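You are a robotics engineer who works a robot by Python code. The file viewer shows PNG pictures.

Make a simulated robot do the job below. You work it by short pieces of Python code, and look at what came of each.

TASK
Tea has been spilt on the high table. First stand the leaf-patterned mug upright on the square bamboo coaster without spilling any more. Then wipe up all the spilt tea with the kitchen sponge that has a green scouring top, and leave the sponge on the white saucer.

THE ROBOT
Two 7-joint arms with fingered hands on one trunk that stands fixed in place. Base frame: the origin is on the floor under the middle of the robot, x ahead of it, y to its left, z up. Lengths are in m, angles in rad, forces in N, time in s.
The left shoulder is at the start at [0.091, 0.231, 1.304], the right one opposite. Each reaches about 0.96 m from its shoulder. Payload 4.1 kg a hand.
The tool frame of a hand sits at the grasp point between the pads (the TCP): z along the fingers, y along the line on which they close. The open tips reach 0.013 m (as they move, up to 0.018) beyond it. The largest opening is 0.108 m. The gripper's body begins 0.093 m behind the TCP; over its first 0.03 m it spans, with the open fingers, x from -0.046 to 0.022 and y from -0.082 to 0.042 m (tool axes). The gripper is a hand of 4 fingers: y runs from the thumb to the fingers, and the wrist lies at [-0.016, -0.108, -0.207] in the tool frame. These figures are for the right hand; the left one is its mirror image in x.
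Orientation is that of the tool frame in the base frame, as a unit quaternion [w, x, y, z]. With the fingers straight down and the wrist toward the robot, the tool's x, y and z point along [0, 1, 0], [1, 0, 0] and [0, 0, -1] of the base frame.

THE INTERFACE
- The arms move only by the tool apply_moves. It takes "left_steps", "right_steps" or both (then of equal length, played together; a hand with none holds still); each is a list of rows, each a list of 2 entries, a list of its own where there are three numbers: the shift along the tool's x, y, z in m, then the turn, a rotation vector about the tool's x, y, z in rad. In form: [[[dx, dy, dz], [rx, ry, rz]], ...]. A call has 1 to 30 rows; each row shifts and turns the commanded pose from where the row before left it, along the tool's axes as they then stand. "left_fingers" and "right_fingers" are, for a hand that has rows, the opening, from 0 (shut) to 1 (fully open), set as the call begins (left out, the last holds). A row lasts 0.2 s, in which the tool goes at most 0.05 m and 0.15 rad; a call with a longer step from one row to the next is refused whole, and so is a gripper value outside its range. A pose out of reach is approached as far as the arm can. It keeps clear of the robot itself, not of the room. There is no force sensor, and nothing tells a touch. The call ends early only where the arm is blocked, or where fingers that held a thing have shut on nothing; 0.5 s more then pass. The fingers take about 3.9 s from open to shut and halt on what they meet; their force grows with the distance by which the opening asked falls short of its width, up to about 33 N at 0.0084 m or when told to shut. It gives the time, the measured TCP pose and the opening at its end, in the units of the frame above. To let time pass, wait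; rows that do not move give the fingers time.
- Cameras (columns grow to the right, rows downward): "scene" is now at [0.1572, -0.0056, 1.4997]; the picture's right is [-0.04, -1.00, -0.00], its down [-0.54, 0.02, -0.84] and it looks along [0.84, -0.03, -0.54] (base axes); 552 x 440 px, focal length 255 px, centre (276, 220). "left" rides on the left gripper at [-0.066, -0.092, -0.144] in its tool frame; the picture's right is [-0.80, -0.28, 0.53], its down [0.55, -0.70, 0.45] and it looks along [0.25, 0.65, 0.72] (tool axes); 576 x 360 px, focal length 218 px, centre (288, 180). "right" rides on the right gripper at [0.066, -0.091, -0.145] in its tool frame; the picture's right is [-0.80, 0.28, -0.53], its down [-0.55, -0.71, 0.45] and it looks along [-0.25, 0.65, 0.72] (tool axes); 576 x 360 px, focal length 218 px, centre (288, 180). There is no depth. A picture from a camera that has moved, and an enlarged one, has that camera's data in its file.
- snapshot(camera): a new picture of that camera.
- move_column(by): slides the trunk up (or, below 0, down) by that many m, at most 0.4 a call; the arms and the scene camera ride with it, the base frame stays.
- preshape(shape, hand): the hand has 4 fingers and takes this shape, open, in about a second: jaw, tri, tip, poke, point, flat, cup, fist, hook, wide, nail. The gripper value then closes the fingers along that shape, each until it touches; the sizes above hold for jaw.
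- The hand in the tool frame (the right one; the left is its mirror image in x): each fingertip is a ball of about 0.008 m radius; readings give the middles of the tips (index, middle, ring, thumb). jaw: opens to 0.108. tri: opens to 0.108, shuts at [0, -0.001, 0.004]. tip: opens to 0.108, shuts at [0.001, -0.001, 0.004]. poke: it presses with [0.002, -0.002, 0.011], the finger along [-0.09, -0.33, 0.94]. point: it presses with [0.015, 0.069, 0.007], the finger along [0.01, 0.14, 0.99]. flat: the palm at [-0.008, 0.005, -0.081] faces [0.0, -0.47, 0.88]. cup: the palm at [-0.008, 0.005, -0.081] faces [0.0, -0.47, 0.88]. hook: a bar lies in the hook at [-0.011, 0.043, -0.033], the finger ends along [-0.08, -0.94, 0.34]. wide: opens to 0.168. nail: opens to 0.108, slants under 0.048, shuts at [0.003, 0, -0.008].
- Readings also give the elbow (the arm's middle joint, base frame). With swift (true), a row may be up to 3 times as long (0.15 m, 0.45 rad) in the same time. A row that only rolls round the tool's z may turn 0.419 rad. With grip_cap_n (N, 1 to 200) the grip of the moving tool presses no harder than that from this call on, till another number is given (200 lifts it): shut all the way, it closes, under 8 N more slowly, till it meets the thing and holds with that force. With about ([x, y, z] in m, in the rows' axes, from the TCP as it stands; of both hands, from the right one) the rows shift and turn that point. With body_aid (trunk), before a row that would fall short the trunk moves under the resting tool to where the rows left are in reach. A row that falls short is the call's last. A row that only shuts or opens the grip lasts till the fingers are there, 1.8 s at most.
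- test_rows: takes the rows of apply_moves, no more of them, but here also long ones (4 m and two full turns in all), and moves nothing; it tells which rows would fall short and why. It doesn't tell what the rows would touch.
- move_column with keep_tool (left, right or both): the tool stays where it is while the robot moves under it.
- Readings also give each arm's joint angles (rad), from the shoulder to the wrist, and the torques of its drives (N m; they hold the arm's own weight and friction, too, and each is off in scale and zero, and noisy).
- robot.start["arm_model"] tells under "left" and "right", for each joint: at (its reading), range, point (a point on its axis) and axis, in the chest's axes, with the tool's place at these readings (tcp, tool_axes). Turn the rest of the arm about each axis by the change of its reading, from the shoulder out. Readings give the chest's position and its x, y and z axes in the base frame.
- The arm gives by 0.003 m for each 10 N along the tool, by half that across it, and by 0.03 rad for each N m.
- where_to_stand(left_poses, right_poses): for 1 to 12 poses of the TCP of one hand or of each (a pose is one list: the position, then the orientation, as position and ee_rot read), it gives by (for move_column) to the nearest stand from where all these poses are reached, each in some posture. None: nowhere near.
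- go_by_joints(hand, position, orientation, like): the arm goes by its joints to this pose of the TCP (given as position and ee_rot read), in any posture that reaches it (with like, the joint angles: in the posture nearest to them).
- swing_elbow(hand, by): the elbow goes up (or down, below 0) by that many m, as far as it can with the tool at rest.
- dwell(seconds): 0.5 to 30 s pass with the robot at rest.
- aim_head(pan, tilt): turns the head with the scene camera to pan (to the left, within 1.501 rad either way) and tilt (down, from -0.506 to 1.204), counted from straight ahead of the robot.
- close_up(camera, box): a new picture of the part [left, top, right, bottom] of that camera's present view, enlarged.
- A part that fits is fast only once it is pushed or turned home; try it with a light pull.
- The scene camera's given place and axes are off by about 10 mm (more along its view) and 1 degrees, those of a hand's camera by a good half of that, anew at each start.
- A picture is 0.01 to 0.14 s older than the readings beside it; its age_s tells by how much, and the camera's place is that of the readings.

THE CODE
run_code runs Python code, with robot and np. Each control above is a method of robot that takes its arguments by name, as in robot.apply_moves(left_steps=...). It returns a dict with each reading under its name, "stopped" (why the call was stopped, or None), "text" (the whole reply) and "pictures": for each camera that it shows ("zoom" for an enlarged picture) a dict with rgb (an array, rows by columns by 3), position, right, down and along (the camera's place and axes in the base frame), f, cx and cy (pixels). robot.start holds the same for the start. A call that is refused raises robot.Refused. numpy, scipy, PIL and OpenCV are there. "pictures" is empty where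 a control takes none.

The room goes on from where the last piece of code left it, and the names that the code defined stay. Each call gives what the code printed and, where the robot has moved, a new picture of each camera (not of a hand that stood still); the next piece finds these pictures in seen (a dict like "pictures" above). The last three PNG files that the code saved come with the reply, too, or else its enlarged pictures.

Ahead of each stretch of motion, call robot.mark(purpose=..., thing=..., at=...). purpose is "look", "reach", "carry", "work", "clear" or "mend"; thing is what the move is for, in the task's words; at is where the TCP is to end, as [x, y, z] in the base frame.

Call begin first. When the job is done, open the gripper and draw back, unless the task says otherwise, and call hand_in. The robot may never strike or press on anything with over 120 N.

Request:
begin()

```text
The code runs in /workdir/runs/start0.
clock: 0.0
left_position: [0.6089, 0.0906, 1.3229]
left_ee_rot: [0.0, 0.707, 0.707, -0.001]
left_finger_gap: 0.1077
left_shape: jaw
left_fingertips: [[-0.0092, 0.0613, 0.0047], [0.0098, 0.0611, 0.0037], [0.0277, 0.0621, 0.0005], [0.0078, -0.0606, 0.0019]]
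left_joint angles: [1.906, 1.044, -1.3, 2.07, 1.442, -1.492, 1.466]
left_joint torques: [19.61, 3.33, 8.18, -5.52, -1.46, 0.23, -0.31]
left_elbow: [0.3725, 0.4259, 1.4752]
right_position: [0.4978, -0.4483, 1.3441]
right_ee_rot: [-0.001, 0.707, 0.707, -0.001]
right_finger_gap: 0.108
right_shape: jaw
right_fingertips: [[0.0092, 0.0621, 0.0035], [-0.0101, 0.0618, 0.0042], [-0.028, 0.0619, -0.0006], [-0.0075, -0.0615, 0.0021]]
right_joint angles: [0.59, 1.688, 0.145, 2.128, 1.653, -1.599, 0.73]
right_joint torques: [11.52, 15.57, 8.63, -1.78, -1.15, 0.58, 0.09]
right_elbow: [0.1446, -0.6115, 1.3547]
trunk travel left (down, up): [-0.783, 0.157]
chest position: [0.005, -0.0006, 1.2754]
chest axes: [[1.0, -0.0002, -0.0034], [0.0002, 1.0, 0.0013], [0.0034, -0.0013, 1.0]]
head pan, tilt: [-0.035, 0.564]
at 0 s; pictures: scene, right, left
```

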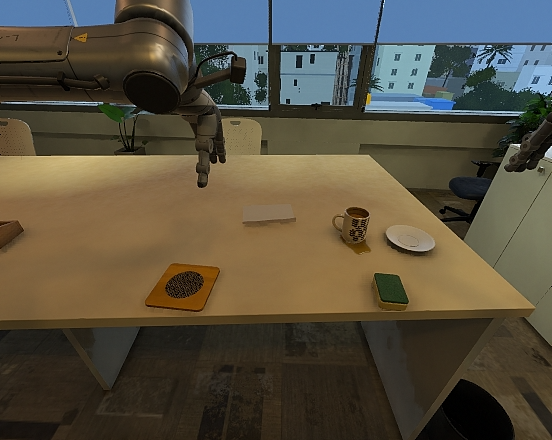

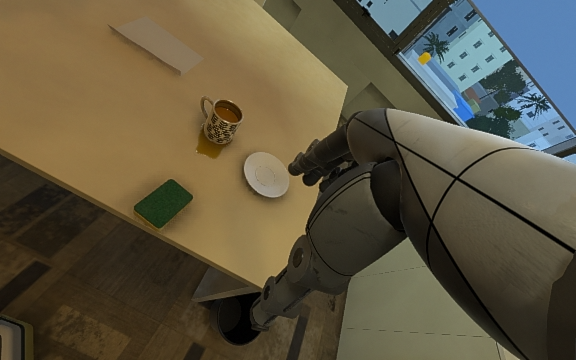

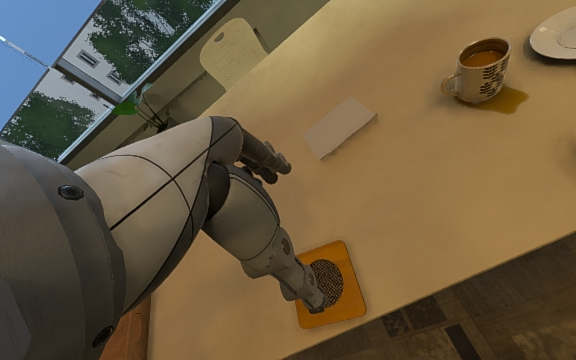

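```python
import numpy as np, json
from PIL import Image
S=robot.start
print(S.keys())
for k,p in S['pictures'].items():
    print(k,{a:(np.round(b,4).tolist() if a!='rgb' else b.shape) for a,b in p.items()})
print(json.dumps(S['arm_model'],default=str))
Z={}
def zoom(cam,box,name):
    r=robot.close_up(camera=cam,box=box)
    p=r['pictures']['zoom']; Z[name]=p
    Image.fromarray(p['rgb']).save(name+'.png')
    print(name,p['rgb'].shape,p['f'],p['cx'],p['cy'])
    return p
zoom('scene',[310,190,410,270],'s_mug')
zoom('right',[180,85,280,170],'r_mug')
zoom('left',[430,25,540,125],'l_mug')
```

```text
dict_keys(['stopped', 'text', 'clock', 'left_position', 'left_ee_rot', 'left_finger_gap', 'left_shape', 'left_fingertips', 'left_joint angles', 'left_joint torques', 'left_elbow', 'right_position', 'right_ee_rot', 'right_finger_gap', 'right_shape', 'right_fingertips', 'right_joint angles', 'right_joint torques', 'right_elbow', 'trunk travel left (down, up)', 'chest position', 'chest axes', 'head pan, tilt', 'pictures', 'arm_model'])
scene {'position': [0.1572, -0.0056, 1.4997], 'right': [-0.0359, -0.9994, -0.0011], 'down': [-0.5363, 0.0203, -0.8438], 'along': [0.8432, -0.0297, -0.5367], 'f': 254.7, 'cx': 276.0, 'cy': 220.0, 'age_s': 0.052, 'rgb': (440, 552, 3)}
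right {'position': [0.4057, -0.3808, 1.4879], 'right': [0.2833, -0.799, 0.5304], 'down': [-0.7069, -0.5477, -0.4474], 'along': [0.648, -0.2482, -0.72], 'f': 217.9, 'cx': 288.0, 'cy': 180.0, 'age_s': 0.022, 'rgb': (360, 576, 3)}
left {'position': [0.5177, 0.0261, 1.4678], 'right': [-0.2839, -0.7988, -0.5304], 'down': [-0.7062, 0.5484, -0.4478], 'along': [0.6486, 0.2475, -0.7198], 'f': 217.9, 'cx': 288.0, 'cy': 180.0, 'age_s': 0.021, 'rgb': (360, 576, 3)}
{"left": {"at": [1.90555, 1.04441, -1.2994, 2.06996, 1.44129, -1.49191, 1.46643], "range": [[-1.15192, 2.96706], [-0.40143, 2.56563], [-2.56563, 2.56563], [0.03491, 2.51327], [-2.86234, 2.86234], [-2.00713, 2.00713], [-3.00197, 3.00197]], "point": [[0.0657, 0.1673, 0.0003], [0.0861, 0.2324, 0.0279], [0.1658, 0.2986, 0.0776], [0.3682, 0.4273, 0.2011], [0.4093, 0.3263, 0.2171], [0.4903, 0.1107, 0.2572], [0.5237, 0.1106, 0.2135]], "axis": [[0.001, -0.9557, -0.2943], [-0.3315, -0.278, 0.9016], [-0.6933, -0.5764, -0.4326], [0.4909, 0.0619, -0.869], [-0.1314, 0.9913, -0.0037], [-0.7907, -0.1071, -0.6028], [-0.6065, 0.002, 0.7951]], "slides": [false, false, false, false, false, false, false], "tcp": [0.5997, 0.0939, 0.051], "tool_axes": [[-0.0011, 1.0, -0.0034], [1.0, 0.0012, 0.0058], [0.0058, -0.0034, -1.0]]}, "right": {"at": [0.59027, 1.68808, 0.14521, 2.12773, 1.65352, -1.5989, 0.72972], "range": [[-1.15192, 2.96706], [-0.40143, 2.56563], [-2.56563, 2.56563], [0.03491, 2.51327], [-2.86234, 2.86234], [-2.00713, 2.00713], [-3.00197, 3.00197]], "point": [[0.0657, -0.1641, 0.0007], [0.0778, -0.2366, 0.0044], [0.0893, -0.3496, 0.0214], [0.1397, -0.6078, 0.0815], [0.2155, -0.5608, 0.1462], [0.3793, -0.4595, 0.2788], [0.4126, -0.4596, 0.235]], "axis": [[-0.001, -0.955, 0.2967], [-0.829, -0.1652, -0.5344], [0.1007, -0.9839, 0.1479],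 [-0.6643, 0.0442, 0.7462], [0.5755, 0.6672, 0.4729], [0.5302, -0.7447, 0.4054], [0.6062, -0.0013, -0.7953]], "slides": [false, false, false, false, false, false, false], "tcp": [0.4886, -0.4437, 0.0724], "tool_axes": [[0.0, 1.0, -0.0017], [1.0, 0.0, 0.0055], [0.0055, -0.0017, -1.0]]}}
s_mug (440, 552, 3) 1400.8 -186.0 165.0
r_mug (360, 576, 3) 922.8 533.6 402.4
l_mug (360, 576, 3) 784.3 -421.2 558.0
at 0 s; pictures: s_mug.png, r_mug.png, l_mug.png
```

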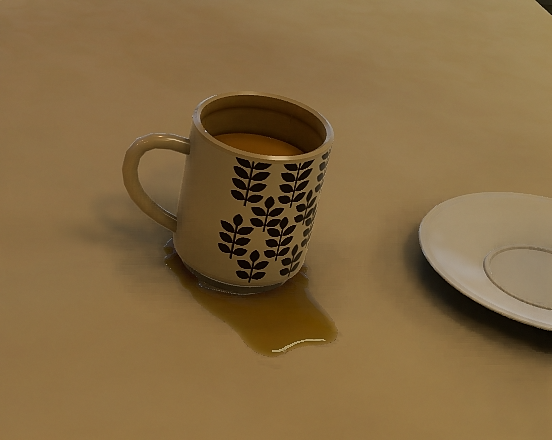

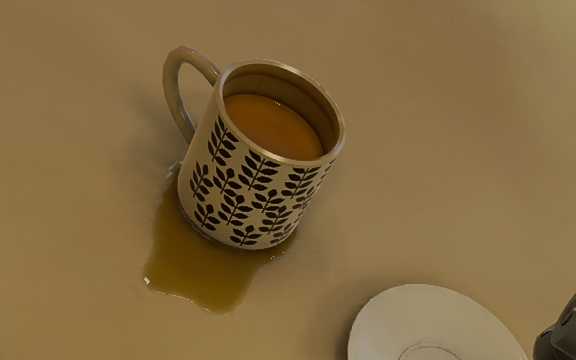

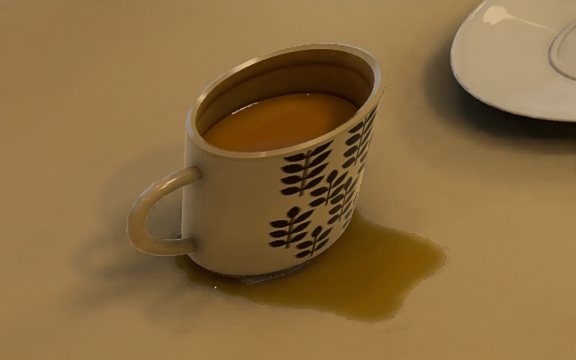

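```python
zoom('scene',[360,260,430,320],'s_sp')
zoom('right',[120,170,210,235],'r_sp')
zoom('scene',[135,250,235,325],'s_co')
```

```text
s_sp (440, 552, 3) 1867.7 -596.7 -293.3
r_sp (360, 576, 3) 1206.7 969.2 55.4
s_co (440, 552, 3) 1405.9 778.3 -152.6
at 0 s; pictures: s_sp.png, r_sp.png, s_co.png
```

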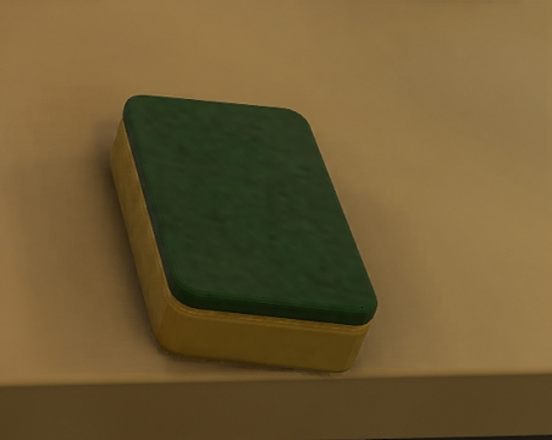

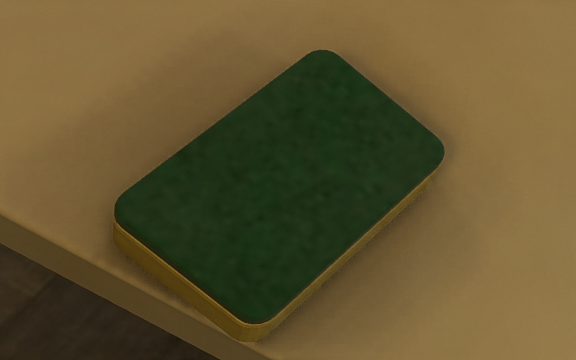

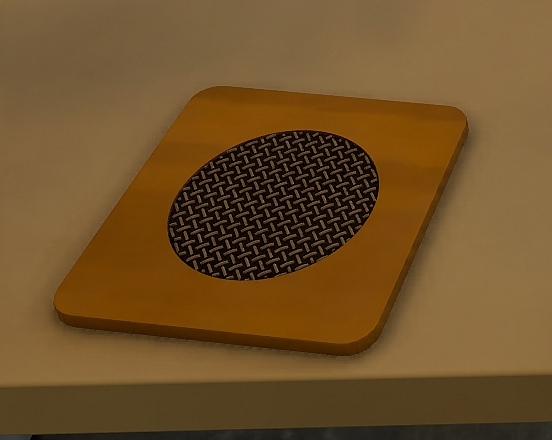

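```python
zoom('scene',[375,210,445,266],'s_sa')
zoom('right',[225,145,315,205],'r_sa')
zoom('left',[270,230,400,335],'l_co')
```

```text
s_sa (440, 552, 3) 2001.1 -776.9 78.6
r_sa (360, 576, 3) 1307.2 396.0 210.0
l_co (360, 576, 3) 747.0 126.9 -171.4
at 0 s; pictures: s_sa.png, r_sa.png, l_co.png
```

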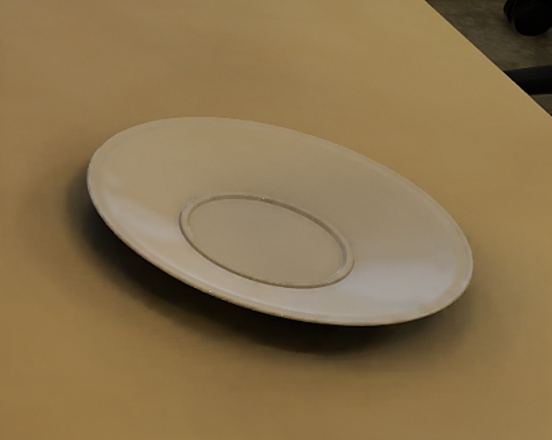

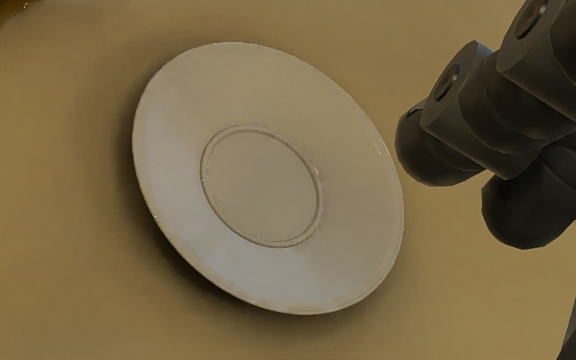

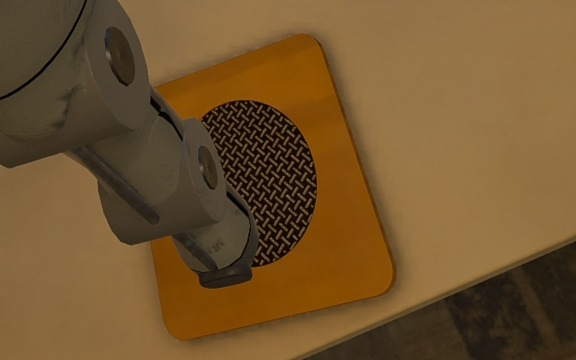

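```python
zoom('scene',[0,140,230,330],'s_l')
zoom('scene',[170,140,400,330],'s_m')
zoom('scene',[320,140,550,330],'s_r')
```

```text
s_l (440, 552, 3) 589.8 639.2 185.3
s_m (440, 552, 3) 589.8 255.2 185.3
s_r (440, 552, 3) 589.8 -87.2 185.3
at 0 s; pictures: s_l.png, s_m.png, s_r.png
```

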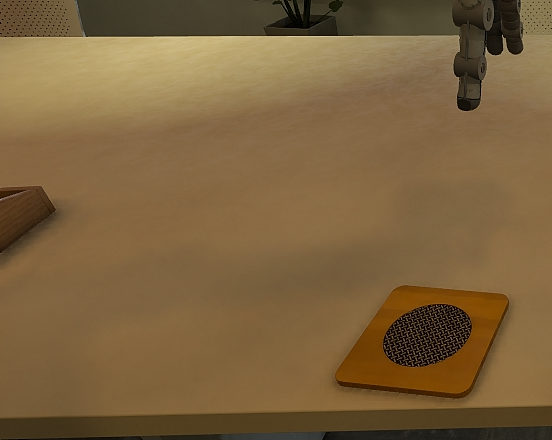

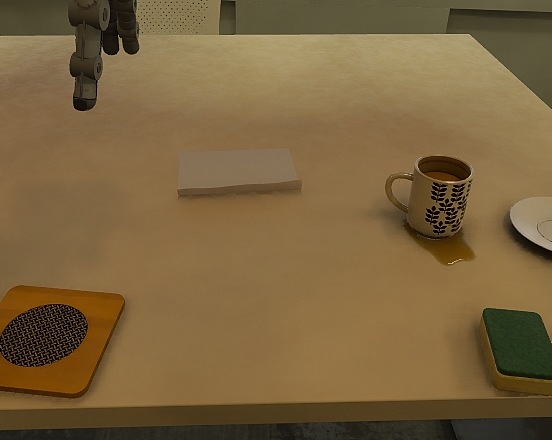

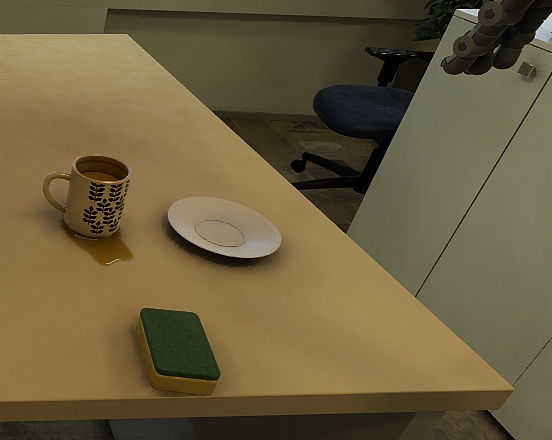

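```python
def ray(p,u,v):
    d=np.array(p['along'])+(u-p['cx'])/p['f']*np.array(p['right'])+(v-p['cy'])/p['f']*np.array(p['down'])
    return np.array(p['position']),d/np.linalg.norm(d)
def tri(*obs):
    A=np.zeros((3,3));b=np.zeros(3);rs=[]
    for n,u,v in obs:
        o,d=ray(Z[n] if isinstance(n,str) else n,u,v);M=np.eye(3)-np.outer(d,d);A+=M;b+=M@o;rs.append((o,M))
    x=np.linalg.solve(A,b)
    return np.round(x,4),[round(float(np.linalg.norm(M@(x-o))),4) for o,M in rs]
def onz(n,u,v,z):
    o,d=ray(Z[n] if isinstance(n,str) else n,u,v);return o+d*(z-o[2])/d[2]
def proj(p,X):
    p=Z[p] if isinstance(p,str) else p
    d=np.atleast_2d(X)-np.array(p['position']);w=d@np.array(p['along'])
    return np.stack([p['cx']+p['f']*(d@np.array(p['right']))/w,p['cy']+p['f']*(d@np.array(p['down']))/w],1)
print('rim',tri(('s_mug',263,126),('r_mug',281,113),('l_mug',285,100)))
print('rim rl',tri(('r_mug',281,113),('l_mug',285,100)))
print('pud1',tri(('s_mug',272,356),('r_mug',146,286),('l_mug',385,319)),tri(('r_mug',146,286),('l_mug',385,319)))
print('pud2',tri(('s_mug',337,338),('r_mug',225,313),('l_mug',446,256)),tri(('r_mug',225,313),('l_mug',446,256)))
print('saucer',tri(('s_sa',266,241),('r_sa',262,186)))
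print('coaster FR',tri(('s_co',463,110),('l_co',312,36)))
print('coaster NR',tri(('s_co',366,340),('l_co',389,290)))
print('coaster NL',tri(('s_co',57,310),('l_co',174,336)))
print('sp FL',tri(('s_sp',129,99),('r_sp',322,50)))
print('sp FR',tri(('s_sp',301,113),('r_sp',444,151)))
print('sp NR',tri(('s_sp',373,314),('r_sp',254,322)))
print('sp NL',tri(('s_sp',178,290),('r_sp',116,210)))
print('table corner',tri(('s_r',513,389),(S['pictures']['right'],255,283)))
```

```text
rim (array([ 0.8527, -0.2988,  1.0786]), [0.0051, 0.0017, 0.0037])
rim rl (array([ 0.8503, -0.301 ,  1.0812]), [0.0001, 0.0001])
pud1 (array([ 0.7627, -0.2906,  0.9797]), [0.0027, 0.0021, 0.0034]) (array([ 0.7615, -0.2917,  0.9818]), [0.0023, 0.0023])
pud2 (array([ 0.7793, -0.3363,  0.9771]), [0.0042, 0.0019, 0.0033]) (array([ 0.7777, -0.3381,  0.9792]), [0.0013, 0.0013])
saucer (array([ 0.8357, -0.4853,  0.9704]), [0.0028, 0.0028])
coaster FR (array([0.7024, 0.1311, 0.9955]), [0.0072, 0.0072])
coaster NR (array([0.5627, 0.1542, 0.9923]), [0.0049, 0.0049])
coaster NL (array([0.5862, 0.2938, 0.9873]), [0.0078, 0.0078])
sp FL (array([ 0.6479, -0.2915,  1.0072]), [0.0028, 0.0028])
sp FR (array([ 0.6372, -0.3516,  1.0077]), [0.0035, 0.0035])
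sp NR (array([ 0.546 , -0.3345,  1.0093]), [0.004, 0.004])
sp NL (array([ 0.558 , -0.2757,  1.0085]), [0.0043, 0.0043])
table corner (array([ 0.5054, -0.5536,  1.0567]), [0.0178, 0.0178])
at 0 s; pictures: none, as the robot has not moved
```

```python
from scipy.spatial.transform import Rotation as Rot, Slerp
from scipy.optimize import least_squares
import cv2
rimpts={'s_mug':[(193,118),(205,100),(240,91),(285,97),(320,114),(334,136),(322,154),(285,162),(240,156),(205,138)],
'r_mug':[(215,90),(228,67),(258,59),(300,71),(332,97),(346,130),(335,157),(302,167),(260,152),(228,122)],
'l_mug':[(186,127),(205,88),(260,56),(325,43),(368,52),(384,78),(368,112),(320,143),(250,159),(205,152)]}
for n,pts in rimpts.items():
    P=np.array([onz(n,u,v,1.08) for u,v in pts])
    r=least_squares(lambda c:np.hypot(P[:,0]-c[0],P[:,1]-c[1])-c[2],[.85,-.3,.04]);print(n,r.x.round(4),r.fun.std().round(4))
print('handle top root',tri(('s_mug',188,146),('r_mug',217,78),('l_mug',196,173)))
print('handle outer',tri(('s_mug',130,170),('r_mug',171,70),('l_mug',137,222)))
for n,pts in [('s_co',[(275,204)]),('l_co',[(250,183)])]:
    print(n,onz(n,*pts[0],0.99))
print('edge',onz('s_m',0,404,.98),onz('s_m',550,400,.98),onz('s_r',513,389,.98),onz('s_r',128,35,.98))
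print('napkin',[onz('s_m',u,v,.98).round(3) for u,v in [(178,196),(301,190),(290,153),(180,155)]])
AM=S['arm_model']
def fk(side,q,st=None):
    st=st or S
    m=AM[side];R=np.eye(3);t=np.zeros(3);pts=[]
    for i in range(7):
        p=np.array(m['point'][i]);a=np.array(m['axis'][i]);a=a/np.linalg.norm(a)
        pts.append(R@p+t)
        Ri=Rot.from_rotvec(a*(q[i]-m['at'][i])).as_matrix()
        t=R@(p-Ri@p)+t;R=R@Ri
    C=np.array(st['chest axes']).T;c=np.array(st['chest position'])
    return C@(R@np.array(m['tcp'])+t)+c, C@R@np.array(m['tool_axes']).T, np.array([C@p+c for p in pts])
print(fk('right',S['right_joint angles']));print(fk('left',S['left_joint angles']))
def quat(R):
    q=Rot.from_matrix(R).as_quat();return [float(q[3]),float(q[0]),float(q[1]),float(q[2])]
def mat(q): return Rot.from_quat([q[1],q[2],q[3],q[0]]).as_matrix()
def Rside(a,p):
    a,p=np.radians([a,p]);z=np.array([np.cos(a)*np.cos(p),np.sin(a)*np.cos(p),-np.sin(p)]);y=np.array([np.sin(a),-np.cos(a),0]);return np.stack([np.cross(y,z),y,z],1)
def Rdown(a):
    a=np.radians(a);z=np.array([0,0,-1.]);y=np.array([np.cos(a),np.sin(a),0]);return np.stack([np.cross(y,z),y,z],1)
def rows_from(p0,R0,poses):
    rows=[]
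    for p,R in poses:
        rows.append([(R0.T@(np.array(p)-p0)).tolist(),Rot.from_matrix(R0.T@R).as_rotvec().tolist()]);p0,R0=np.array(p),R
    return rows
p0=np.array(S['right_position']);R0=mat(S['right_ee_rot'])
for a,pt,a2 in [(30,30,70),(45,30,80),(45,45,80),(60,35,100)]:
    R=Rside(a,pt);g=np.array([.85,-.3,1.045])
    r=robot.test_rows(right_steps=rows_from(p0,R0,[(g-0.12*R[:,2],R),(g,R),(g+[0,0,.05],R),([.645,.21,1.1],Rside(a2,pt)),([.645,.21,1.055],Rside(a2,pt))]))
    print(a,pt,r['text'])
R=Rdown(0);g=np.array([.85,-.3,1.055])
r=robot.test_rows(right_steps=rows_from(p0,R0,[(g-0.1*R[:,2],R),(g,R),(g+[0,0,.05],R),([.645,.21,1.1],Rdown(40)),([.645,.21,1.055],Rdown(40))]));print(r)
```

```text
s_mug [ 0.85   -0.2922  0.04  ] 0.0004
r_mug [ 0.854  -0.3014  0.0408] 0.0005
l_mug [ 0.8531 -0.3006  0.0398] 0.0004
handle top root (array([ 0.8574, -0.2563,  1.0645]), [0.0042, 0.002, 0.0033])
handle outer (array([ 0.8653, -0.2276,  1.0436]), [0.0059, 0.0011, 0.0058])
s_co [0.64631026 0.22075982 0.99      ]
l_co [0.6427066  0.20230915 0.99      ]
edge [0.56107697 0.24549926 0.98      ] [ 0.54495799 -0.32677135  0.98      ] [ 0.54666888 -0.65720344  0.98      ] [ 1.71718053 -0.65027306  0.98      ]
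napkin [array([0.947, 0.09 , 0.98 ]), array([ 0.957, -0.108,  0.98 ]), array([ 1.079, -0.101,  0.98 ]), array([1.08 , 0.096, 0.98 ])]
(array([ 0.49378027, -0.44454903,  1.34537289]), array([[ 5.68712622e-04,  1.00001899e+00,  1.88224247e-03],
       [ 1.00000189e+00, -5.81134162e-04, -7.19546938e-04],
       [-7.17782455e-04,  1.88291605e-03, -1.00002116e+00]]), array([[ 0.07066956, -0.16471405,  1.27566329],
       [ 0.08276277, -0.23722225,  1.27922478],
       [ 0.09429832, -0.35024819,  1.29602813],
       [ 0.14486193, -0.60854254,  1.35558525],
       [ 0.22091658, -0.56162301,  1.42004516],
       [ 0.38521779, -0.46048911,  1.55215263],
       [ 0.41835929, -0.46056522,  1.5082321 ]]))
(array([0.60471911, 0.09299012, 1.32427465]), array([[-3.43678465e-04,  1.00002188e+00,  1.65299329e-03],
       [ 1.00000636e+00,  4.21672713e-04, -1.29333030e-03],
       [-1.28681943e-03,  1.65677668e-03, -1.00002702e+00]]), array([[0.07073448, 0.16668647, 1.27569411],
       [0.09123812, 0.23174379, 1.30331819],
       [0.17113795, 0.29781639, 1.35286737],
       [0.37401863, 0.42619795, 1.47591133],
       [0.41512514, 0.32514849, 1.49158125],
       [0.49618697, 0.10943857, 1.53096276],
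       [0.52940567, 0.10940526, 1.48712426]]))
30 30 every row is in reach
right fingertips at the last pose, as now bent (base frame): [[0.704, 0.199, 1.062], [0.702, 0.19, 1.045], [0.697, 0.178, 1.031], [0.586, 0.231, 1.048]]
45 30 every row is in reach
right fingertips at the last pose, as now bent (base frame): [[0.705, 0.21, 1.062], [0.705, 0.2, 1.045], [0.702, 0.188, 1.031], [0.583, 0.221, 1.048]]
45 45 every row is in reach
right fingertips at the last pose, as now bent (base frame): [[0.705, 0.211, 1.059], [0.704, 0.197, 1.046], [0.701, 0.182, 1.036], [0.583, 0.219, 1.049]]
60 35 every row is in reach
right fingertips at the last pose, as now bent (base frame): [[0.702, 0.231, 1.061], [0.705, 0.221, 1.045], [0.708, 0.207, 1.033], [0.584, 0.199, 1.049]]
{'stopped': None, 'text': 'right hand would fall short: row 4, 5 (row 4: the arm would meet the other arm; short by 0.1 m and 0.14 rad; another posture of the arm reaches the last pose; with body_aid the robot looks for a place from which the rows are in reach)\nright fingertips at the last pose, as now bent (base frame): [[0.685, 0.258, 1.052], [0.698, 0.244, 1.052], [0.709, 0.231, 1.056], [0.601, 0.168, 1.054]]', 'right hand would fall short': 'row 4, 5 (row 4: the arm would meet the other arm; short by 0.1 m and 0.14 rad; another posture of the arm reaches the last pose; with body_aid the robot looks for a place from which the rows are in reach)', 'right fingertips at the last pose, as now bent (base frame)': [[0.685, 0.258, 1.052], [0.698, 0.244, 1.052], [0.709, 0.231, 1.056], [0.601, 0.168, 1.054]], 'pictures': {}}
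at 0 s; pictures: scene
```

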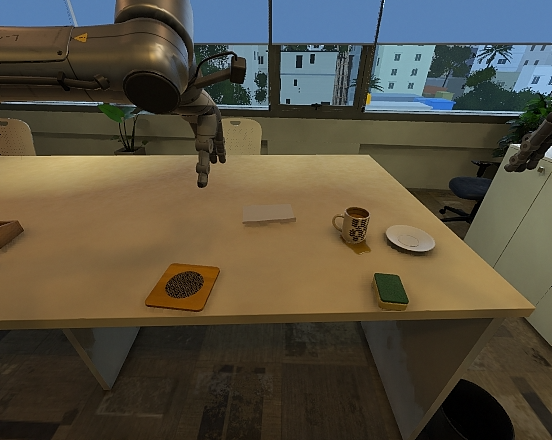

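```python
ST=dict(S)
def upd(r):
    for k,v in r.items():
        if k not in('pictures',): ST[k]=v
    return r
def cur(side='right'): return np.array(ST[side+'_position']),mat(ST[side+'_ee_rot'])
def ik_track(poses,q=None,side='right'):
    q=np.array(q if q is not None else ST[side+'_joint angles'],float);rg=np.array(AM[side]['range']);out=[]
    for p,R in poses:
        q0=q.copy()
        def f(x):
            t,Rr,_=fk(side,x,ST);return np.r_[(t-p)*10,Rot.from_matrix(R.T@Rr).as_rotvec()*3,(x-q0)*0.05]
        r=least_squares(f,np.clip(q,rg[:,0]+.01,rg[:,1]-.01),bounds=(rg[:,0],rg[:,1]));q=r.x;out.append((q.copy(),fk(side,q,ST)[2],np.linalg.norm(r.fun[:6])))
    return out
from scipy.interpolate import BSpline
def bez(P,t):
    P=[np.array(p,float) for p in P]
    while len(P)>1: P=[(1-t)*a+t*b for a,b in zip(P[:-1],P[1:])]
    return P[0]
def path(P,Ra,Rb,vmax=.045,wmax=.135,rot=(0,1),ramp=.3,nmin=3):
    sl=Slerp([0,1],Rot.from_matrix([Ra,Rb]))
    ts=np.linspace(0,1,401);ps=np.array([bez(P,t) for t in ts])
    L=np.r_[0,np.cumsum(np.linalg.norm(np.diff(ps,axis=0),axis=1))];Ln=L/L[-1] if L[-1]>1e-9 else ts
    v=np.minimum(1,np.minimum(ts,1-ts)/ramp);v=np.sin(v*np.pi/2);s=np.r_[0,np.cumsum((v[1:]+v[:-1])/2)];s/=s[-1]
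    for n in range(nmin,200):
        u=np.interp(np.linspace(0,1,n+1),ts,s);tt=np.interp(u,Ln,ts)
        po=[(bez(P,t),sl(np.clip((w-rot[0])/(rot[1]-rot[0]),0,1)).as_matrix()) for t,w in zip(tt,u)]
        rows=rows_from(*po[0],po[1:])
        if max(np.linalg.norm(r[0]) for r in rows)<=vmax and max(np.linalg.norm(r[1]) for r in rows)<=wmax: return po[1:]
CMD=list(cur())
def go(poses,**kw):
    global CMD
    rows=rows_from(CMD[0],CMD[1],poses)
    r=upd(robot.apply_moves(right_steps=rows,**kw))
    CMD=[np.array(poses[-1][0]),poses[-1][1]]
    p,R=cur()
    print('rows',len(rows),'stopped',r['stopped'],'pos',p,'err',(p-CMD[0]).round(4),'rot err',Rot.from_matrix(R@CMD[1].T).as_rotvec().round(4),'gap',ST['right_finger_gap'],'elbow',ST['right_elbow'],'t',ST['clock'])
    if r['stopped']: print(r['text'])
    return r
Rg=Rside(40,30);g=np.array([.852,-.301,1.045]);pre=g-0.11*Rg[:,2]
po=path([CMD[0],pre-0.12*Rg[:,2],pre],CMD[1],Rg,rot=(0,.95))
print(len(po),pre)
print(robot.test_rows(right_steps=rows_from(*CMD,po))['text'])
allp=po+path([pre,g],Rg,Rg)+path([g,g+[0,0,.08],[.645,.21,1.13],[.645,.21,1.055]],Rg,Rside(75,30))
for (p,R),(q,J,e) in list(zip(allp,ik_track(allp)))[::2]:
    print(p.round(3),q.round(2),'elb',J[3].round(2),'wr',J[5].round(2),J[6].round(2),round(e,3))
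```

```text
14 [ 0.77902447 -0.36223374  1.1       ]
every row is in reach
right fingertips at the last pose, as now bent (base frame): [[0.823, -0.401, 1.107], [0.816, -0.408, 1.091], [0.807, -0.416, 1.077], [0.737, -0.314, 1.094]]
[ 0.503 -0.448  1.34 ] [ 0.59  1.67  0.12  2.11  1.63 -1.58  0.73] elb [ 0.15 -0.61  1.35] wr [ 0.39 -0.47  1.55] [ 0.43 -0.47  1.5 ] 0.0
[ 0.537 -0.444  1.308] [ 0.52  1.59  0.12  2.12  1.51 -1.49  0.87] elb [ 0.16 -0.61  1.32] wr [ 0.41 -0.48  1.5 ] [ 0.45 -0.47  1.46] 0.0
[ 0.588 -0.436  1.262] [ 0.46  1.44  0.05  2.12  1.29 -1.36  1.07] elb [ 0.18 -0.61  1.26] wr [ 0.44 -0.48  1.44] [ 0.48 -0.48  1.4 ] 0.0
[ 0.64  -0.425  1.216] [ 0.44  1.26 -0.03  2.08  1.03 -1.26  1.28] elb [ 0.2  -0.59  1.19] wr [ 0.47 -0.48  1.37] [ 0.52 -0.47  1.34] 0.0
[ 0.692 -0.409  1.171] [ 0.43  1.05 -0.1   2.01  0.76 -1.17  1.47] elb [ 0.23 -0.56  1.12] wr [ 0.5  -0.46  1.3 ] [ 0.55 -0.46  1.27] 0.0
[ 0.742 -0.387  1.129] [ 0.44  0.82 -0.14  1.9   0.48 -1.08  1.64] elb [ 0.25 -0.5   1.06] wr [ 0.54 -0.43  1.23] [ 0.59 -0.43  1.21] 0.0
[ 0.775 -0.366  1.103] [ 0.47  0.67 -0.16  1.8   0.32 -1.02  1.73] elb [ 0.27 -0.46  1.03] wr [ 0.56 -0.4   1.19] [ 0.61 -0.4   1.17] 0.0
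[ 0.792 -0.351  1.09 ] [ 0.5   0.63 -0.19  1.73  0.27 -0.98  1.73] elb [ 0.28 -0.44  1.02] wr [ 0.58 -0.39  1.18] [ 0.63 -0.39  1.16] 0.0
[ 0.839 -0.312  1.055] [ 0.58  0.52 -0.25  1.53  0.17 -0.88  1.74] elb [ 0.31 -0.4   1.02] wr [ 0.63 -0.35  1.14] [ 0.68 -0.35  1.12] 0.0
[ 0.852 -0.3    1.052] [ 0.61  0.49 -0.27  1.48  0.16 -0.86  1.74] elb [ 0.33 -0.39  1.02] wr [ 0.64 -0.34  1.14] [ 0.69 -0.34  1.12] 0.0
[ 0.836 -0.262  1.079] [ 0.62  0.49 -0.29  1.59  0.18 -0.95  1.74] elb [ 0.33 -0.38  1.02] wr [ 0.63 -0.31  1.17] [ 0.68 -0.31  1.15] 0.0
[ 0.807 -0.189  1.097] [ 0.62  0.44 -0.35  1.72  0.16 -1.05  1.75] elb [ 0.33 -0.37  1.01] wr [ 0.6  -0.26  1.19] [ 0.65 -0.25  1.16] 0.0
[ 0.774 -0.108  1.106] [ 0.63  0.37 -0.42  1.82  0.12 -1.13  1.77] elb [ 0.33 -0.34  1.01] wr [ 0.58 -0.19  1.2 ] [ 0.62 -0.18  1.17] 0.0
[ 0.741 -0.026  1.108] [ 0.65  0.28 -0.51  1.86  0.08 -1.18  1.79] elb [ 0.34 -0.3   1.  ] wr [ 0.55 -0.13  1.2 ] [ 0.6  -0.12  1.18] 0.0
[0.708 0.055 1.105] [ 0.67  0.18 -0.61  1.86  0.02 -1.2   1.8 ] elb [ 0.34 -0.26  0.99] wr [ 0.53 -0.07  1.19] [ 0.57 -0.05  1.17] 0.0
[0.675 0.135 1.095] [ 0.68  0.08 -0.71  1.81 -0.03 -1.18  1.82] elb [ 0.34 -0.22  0.99] wr [ 0.51 -0.    1.18] [0.55 0.02 1.16] 0.0
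[0.651 0.196 1.075] [ 0.68 -0.   -0.78  1.73 -0.07 -1.12  1.84] elb [ 0.33 -0.19  0.99] wr [0.49 0.05 1.16] [0.54 0.07 1.14] 0.0
[0.645 0.21  1.055] [ 0.66 -0.01 -0.81  1.69 -0.08 -1.06  1.84] elb [ 0.32 -0.18  0.98] wr [0.49 0.06 1.14] [0.53 0.09 1.12] 0.0
at 0 s; pictures: scene
```

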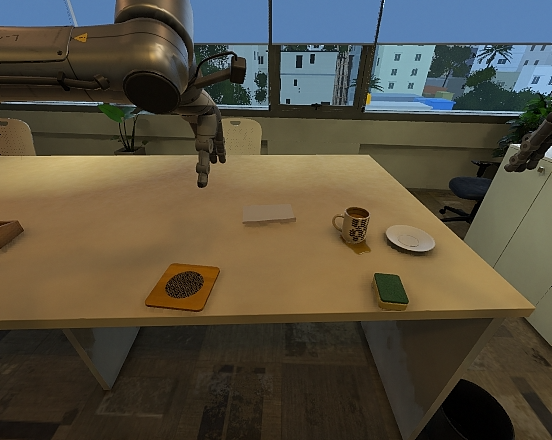

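```python
Rg=Rside(40,35);g=np.array([.852,-.301,1.045]);pre=g-0.11*Rg[:,2]
po=path([CMD[0],pre-0.12*Rg[:,2],pre],CMD[1],Rg,rot=(0,.95))
robot.mark(purpose='reach',thing='leaf-patterned mug',at=g.tolist())
r=go(po,right_fingers=1.0)
print(r['text'])
```

```text
rows 13 stopped None pos [ 0.7814 -0.3567  1.1096] err [-0.0016  0.0022  0.0015] rot err [ 0.0021 -0.0018  0.0019] gap 0.108 elbow [0.2815, -0.4799, 1.0576] t 3.9
clock: 3.9
left_position: [0.6087, 0.091, 1.323]
left_ee_rot: [0.0, 0.707, 0.707, -0.001]
left_finger_gap: 0.1077
left_shape: jaw
left_fingertips: [[-0.0092, 0.0613, 0.0047], [0.0098, 0.0611, 0.0037], [0.0277, 0.0621, 0.0005], [0.0078, -0.0606, 0.0019]]
left_joint angles: [1.908, 1.044, -1.299, 2.072, 1.443, -1.494, 1.468]
left_joint torques: [19.64, 2.91, 8.27, -5.65, -1.52, 0.24, -0.33]
left_elbow: [0.3712, 0.4249, 1.4796]
right_position: [0.7814, -0.3567, 1.1096]
right_ee_rot: [-0.159, 0.833, 0.304, 0.435]
right_finger_gap: 0.108
right_shape: jaw
right_fingertips: [[0.0092, 0.0621, 0.0035], [-0.0101, 0.0618, 0.0042], [-0.028, 0.0619, -0.0006], [-0.0075, -0.0615, 0.0021]]
right_joint angles: [0.532, 0.771, -0.279, 1.806, 0.342, -1.084, 1.806]
right_joint torques: [21.19, 12.42, 8.21, 6.59, -1.11, 0.76, 0.04]
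right_elbow: [0.2815, -0.4799, 1.0576]
right joints allow a turn about the tool's z of: [1.745, -6.283]
trunk travel left (down, up): [-0.783, 0.157]
chest position: [0.0054, -0.0006, 1.2757]
chest axes: [[1.0, 0.0, -0.004], [0.0, 1.0, 0.0008], [0.004, -0.0008, 1.0]]
head pan, tilt: [-0.035, 0.564]
at 4 s; pictures: scene, right
```

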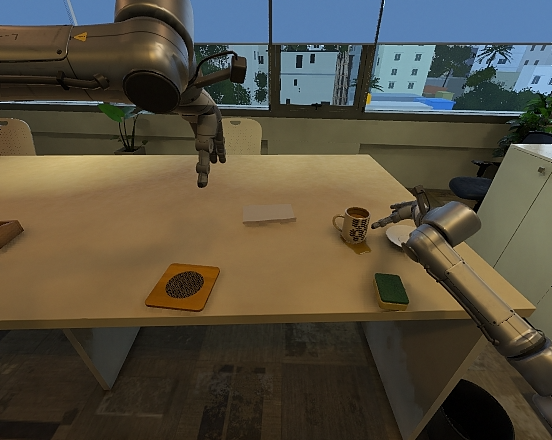

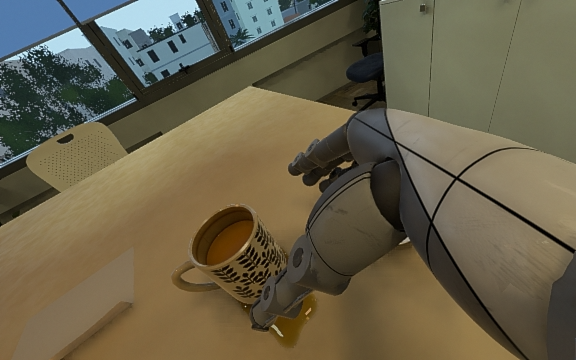

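```python
Z['r1']=seen['right'];Z['s1']=seen['scene']
zoom('right',[150,195,330,355],'r_mug2')
zoom('scene',[325,180,435,268],'s_mug2')
p,R=cur();tips=np.array([p+R@np.array(t) for t in ST['right_fingertips']])
print(proj('r1',tips),proj('r_mug2',tips),proj('s_mug2',tips))
def overlay(n,pts,out='ov.png',sc=2):
    im=cv2.resize(np.ascontiguousarray(Z[n]['rgb']),None,fx=sc,fy=sc,interpolation=cv2.INTER_CUBIC)
    for u,v in proj(n,np.array(pts)): cv2.circle(im,(int(u*sc),int(v*sc)),2,(0,255,255),-1)
    Image.fromarray(im).save(out)
def circ(c,r,n=36): return [[c[0]+r*np.cos(a),c[1]+r*np.sin(a),c[2]] for a in np.linspace(0,2*np.pi,n,endpoint=False)]
overlay('r_mug2',circ([.852,-.301,1.08],.04)+list(tips),'ov1.png')
overlay('s_mug2',circ([.852,-.301,1.08],.04)+list(tips),'ov2.png')
```

```text
r_mug2 (360, 576, 3) 490.2 396.0 -33.8
s_mug2 (440, 552, 3) 1273.5 -244.0 200.0
[[297.64049423 167.34352711]
 [311.8795061  178.43626897]
 [328.01862234 185.8032548 ]
 [270.82822688 306.68960837]] [[417.68779381 -62.27270772]
 [449.72066953 -37.31785658]
 [486.02812606 -20.74467416]
 [357.3694209  251.20801296]] [[358.51442481 130.16510313]
 [368.00099215 159.50618746]
 [385.47486875 184.91113768]
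 [266.57598023 230.01211105]]
at 4 s; pictures: s_mug2.png, ov1.png, ov2.png
```

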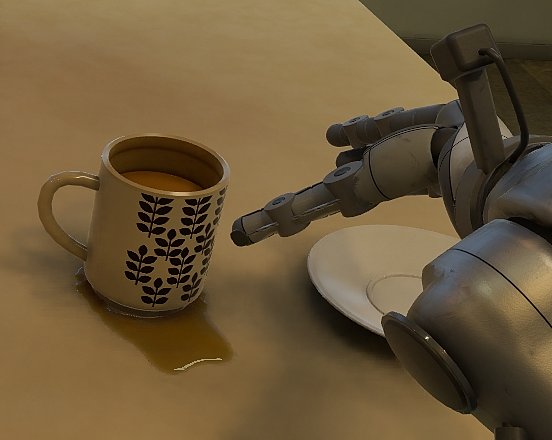

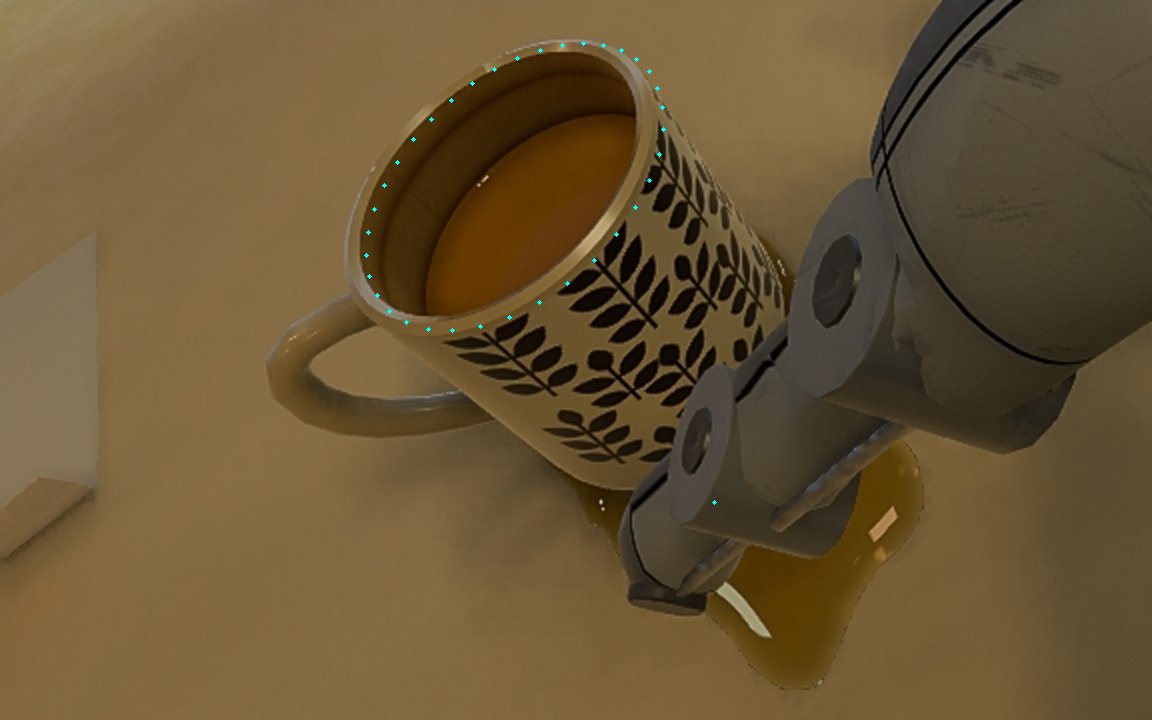

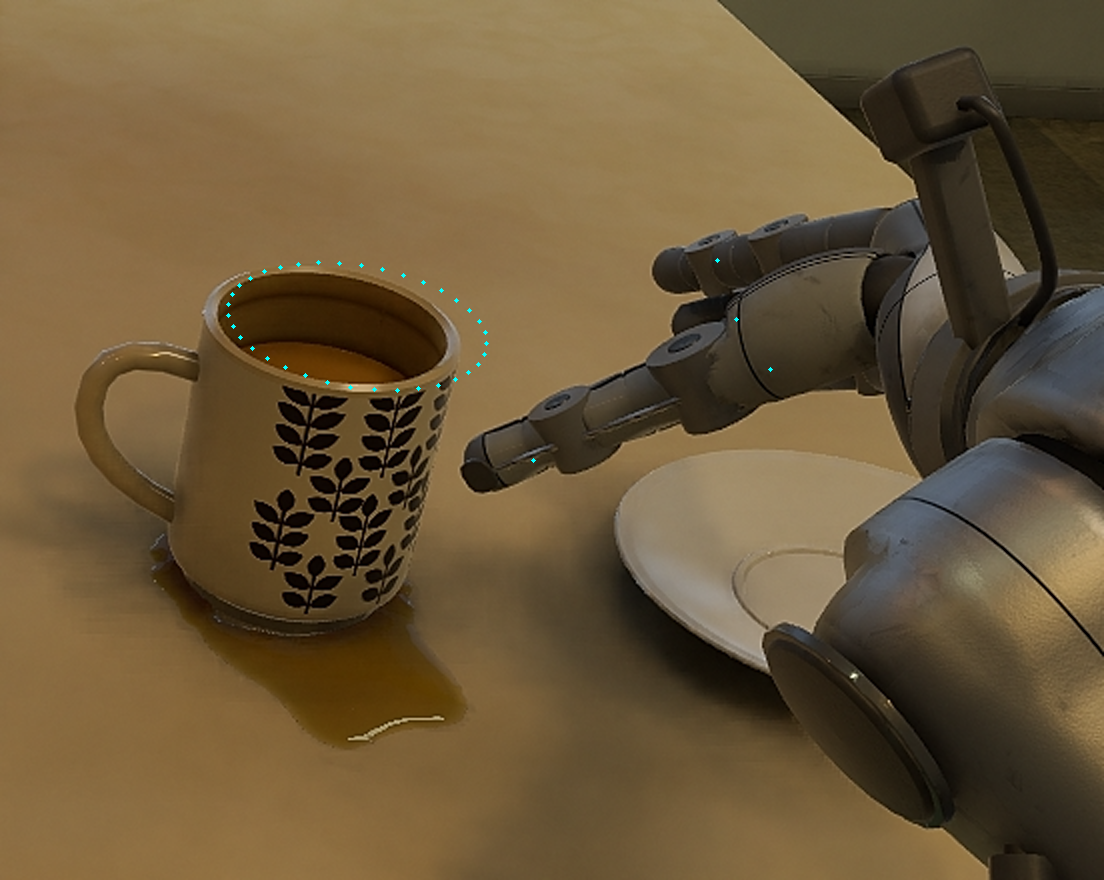

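```python
zoom('right',[270,140,366,200],'r_tips')
zoom('left',[220,130,316,190],'l_tips')
zoom('scene',[170,125,262,198],'s_ltips')
zoom('right',[205,60,301,120],'r_corner')
pl,Rl=cur('left');ltips=np.array([pl+Rl@np.array(t) for t in ST['left_fingertips']])
overlay('r_tips',tips,'a.png',1);overlay('l_tips',ltips,'b.png',1);overlay('s_ltips',ltips,'c.png',1)
im=Image.new('RGB',(1152,800))
im.paste(Image.open('a.png'),(0,0));im.paste(Image.open('b.png'),(576,0));im.paste(Image.open('c.png'),(0,360));im.paste(Image.open('r_corner.png'),(576,360))
import os
for f in ['a.png','b.png','c.png','r_corner.png','r_tips.png','l_tips.png','s_ltips.png']: os.remove(f)
im.save('m.png')
print(proj('r_tips',tips),proj('l_tips',ltips),proj('s_ltips',ltips))
```

```text
r_tips (360, 576, 3) 1307.2 108.0 240.0
l_tips (360, 576, 3) 1307.2 408.0 300.0
s_ltips (440, 552, 3) 1528.1 636.0 571.0
r_corner (360, 576, 3) 1307.2 498.0 720.0
[[ 165.83411682  164.07277941]
 [ 251.25511875  230.61904911]
 [ 348.07500284  274.81420224]
 [   4.98512241 1000.0213679 ]] [[ 359.96656434  238.51796416]
 [ 269.61625604  298.6855463 ]
 [ 177.61930876  343.04637527]
 [ 512.29402088 1064.21327267]] [[331.97381467 222.25173788]
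 [275.99206838 220.4273173 ]
 [222.70421841 211.1403434 ]
 [210.49461479 365.00124587]]
at 4 s; pictures: m.png
```

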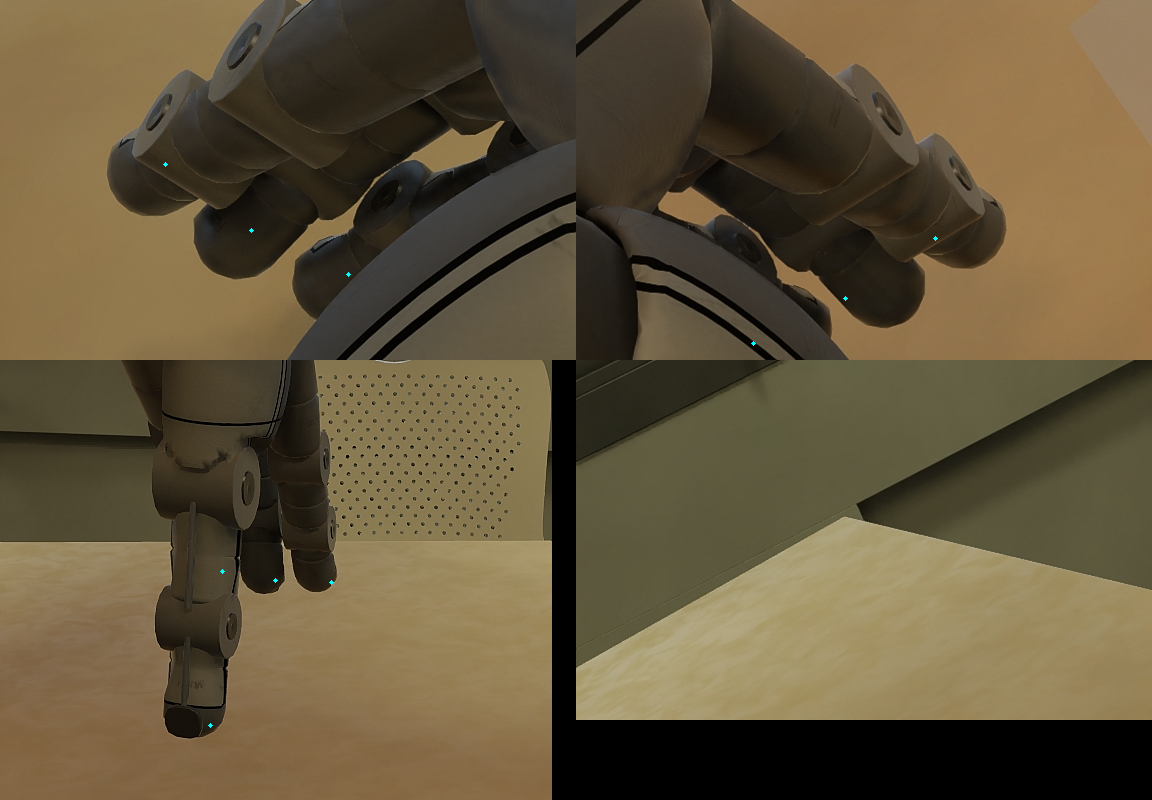

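```python
Z['r0']=S['pictures']['right'];Z['l0']=S['pictures']['left'];Z['s0']=S['pictures']['scene']
rimpts['r_mug2']=[(173,122),(185,85),(215,52),(250,30),(285,20),(315,27),(329,55),(321,95),(295,132),(255,160),(215,168),(183,153)]
known=[('r_tips',150,174,tips[0]),('r_tips',236,237,tips[1]),('l_tips',389,227,ltips[0]),('l_tips',308,287,ltips[1]),
('s_ltips',316,211,ltips[0]),('s_ltips',263,212,ltips[1]),('s_ltips',195,350,ltips[3]),('s_mug2',338,135,tips[0]),('s_mug2',347,160,tips[1])]
pobs={'pud1':[('s_mug',272,356),('r_mug',146,286),('l_mug',385,319),('r_mug2',400,344)],
'corner':[('s_r',128,35),('r_corner',267,157),('r0',347.5,86)],
'sa':[('s_sa',266,240),('r_sa',262,185)],
'cFR':[('s_co',463,110),('l_co',312,36)],'cNR':[('s_co',366,340),('l_co',389,290)],'cNL':[('s_co',57,310),('l_co',174,336)],
'sFL':[('s_sp',129,99),('r_sp',322,50)],'sFR':[('s_sp',301,113),('r_sp',444,151)],'sNR':[('s_sp',373,314),('r_sp',254,322)],'sNL':[('s_sp',178,295),('r_sp',116,210)],
'hr':[('s_mug',188,146),('r_mug',217,78),('l_mug',196,173)]}
ontable=['pud1','corner']
def corr(p,e):
    B=np.stack([p['right'],p['down'],p['along']],1);B2=B@Rot.from_rotvec(e[3:]).as_matrix()
    q=dict(p);q.update(position=np.array(p['position'])+B@e[:3],right=B2[:,0],down=B2[:,1],along=B2[:,2]);return q
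def solve():
    names=list(pobs)
    def res(x):
        E={'s':x[0:6],'r':x[6:12],'l':x[12:18]};rim=x[18:22];zt=x[22];P=dict(zip(names,x[23:].reshape(-1,3)));out=[]
        C=lambda n:corr(Z[n],E[n[0]])
        for k,(a,b) in {'s':(.007,.012),'r':(.004,.007),'l':(.004,.007)}.items(): out+=list(E[k][:3]/a)+list(E[k][3:]/b)
        def pr(n,u,v,X,s):
            o,d=ray(C(n),u,v);return list(np.cross(d,X-o)/s)
        for n,u,v,X in known: out+=pr(n,u,v,X,.0015 if n[0]!='s' else .0025)
        for k in names:
            for n,u,v in pobs[k]: out+=pr(n,u,v,P[k],.004 if k=='corner' else .002)
        for k in ontable: out.append((P[k][2]-zt)/.001)
        for n,pts in rimpts.items():
            c=C(n)
            for u,v in pts:
                X=onz(c,u,v,rim[2]);out.append((np.hypot(*(X[:2]-rim[:2]))-rim[3])/.002)
        return np.array(out)
    x0=np.r_[np.zeros(18),.852,-.3,1.08,.04,.98,np.concatenate([tri(*pobs[k])[0] for k in names])]
    r=least_squares(res,x0,x_scale=.01);x=r.x;sd=np.sqrt(np.diag(np.linalg.inv(r.jac.T@r.jac)))
    print('cost',r.cost,len(r.fun));print(x[:18].reshape(3,6).round(4));print('rim',x[18:22].round(4),sd[18:22].round(4),'zt',x[22].round(4),sd[22].round(4))
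    P=dict(zip(names,x[23:].reshape(-1,3)))
    for k in P: print(k,P[k].round(4))
    return {'s':x[0:6],'r':x[6:12],'l':x[12:18]},x[18:22],x[22],P
E,RIM,ZT,PT=solve()
def C(n): return corr(Z[n],E[n[0]])
print(onz(C('s_co'),275,204,ZT+.009),(PT['cFR']+PT['cNL'])/2)
```

```text
cost 13.861922965679868 167
[[ 0.0033  0.0066 -0.0039  0.0078  0.006  -0.0073]
 [ 0.0033 -0.0014  0.0059  0.0003 -0.0034 -0.0072]
 [-0.0057  0.0021 -0.006   0.      0.0038  0.0007]]
rim [ 0.8531 -0.3033  1.0803  0.0407] [0.0031 0.0012 0.0025 0.0004] zt 0.9832 0.0038
pud1 [ 0.7597 -0.2944  0.9833]
corner [ 1.7511 -0.6741  0.9832]
sa [ 0.8204 -0.4833  0.9888]
cFR [0.7012 0.1291 0.9934]
cNR [0.5592 0.1521 0.9918]
cNL [0.5829 0.2916 0.9874]
sFL [ 0.6443 -0.2975  1.0133]
sFR [ 0.6336 -0.3567  1.0148]
sNR [ 0.5448 -0.3406  1.0133]
sNL [ 0.5568 -0.2822  1.0101]
hr [ 0.8553 -0.2605  1.0667]
[0.63937225 0.21036748 0.99222256] [0.64202795 0.21035724 0.99040254]
at 4 s; pictures: none, as the robot has not moved
```

```python
g=np.array([.8535,-.3028,1.047])
CMD0=CMD
r=go(path([CMD[0],g],CMD[1],Rg,vmax=.025))
Z['r2']=robot.snapshot(camera='right')['pictures']['right']
zoom('scene',[315,180,425,268],'s_mug3');print(ST['right_joint torques'])
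```

```text
rows 6 stopped None pos [ 0.852  -0.2994  1.0481] err [-0.0015  0.0034  0.0011] rot err [-0.0002 -0.0008  0.0014] gap 0.108 elbow [0.3324, -0.4108, 1.0426] t 5.6
s_mug3 (440, 552, 3) 1273.5 -194.0 200.0
[23.78, 9.91, 7.62, 8.02, -1.29, 0.73, 0.07]
at 6 s; pictures: scene, right, s_mug3.png
```

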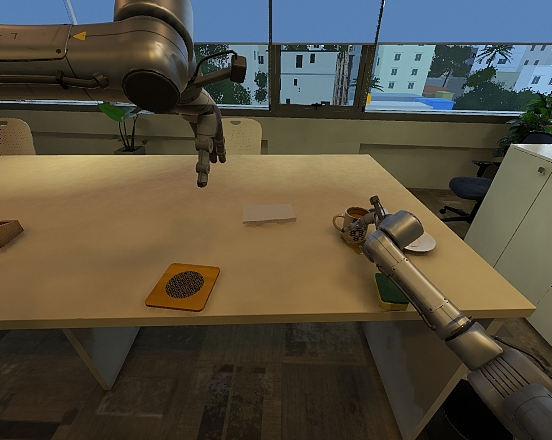

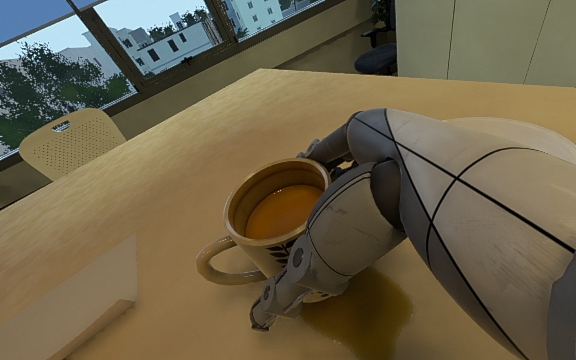

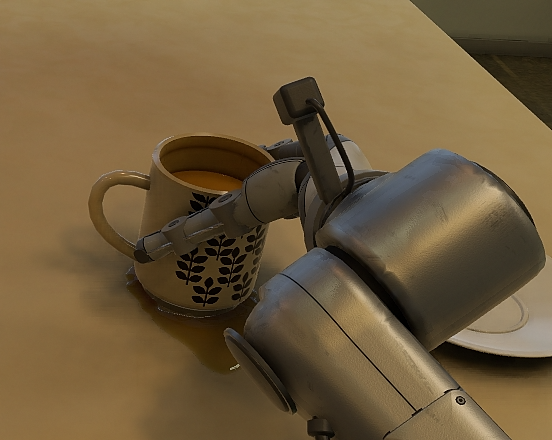

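```python
zoom('right',[185,135,355,300],'r_mug3')
Z['tmp']=C('r_mug3');overlay('tmp',circ(RIM[:3],RIM[3]),'ov1.png')
```

```text
r_mug3 (360, 576, 3) 475.4 327.3 98.2
at 6 s; pictures: r_mug3.png, ov1.png
```

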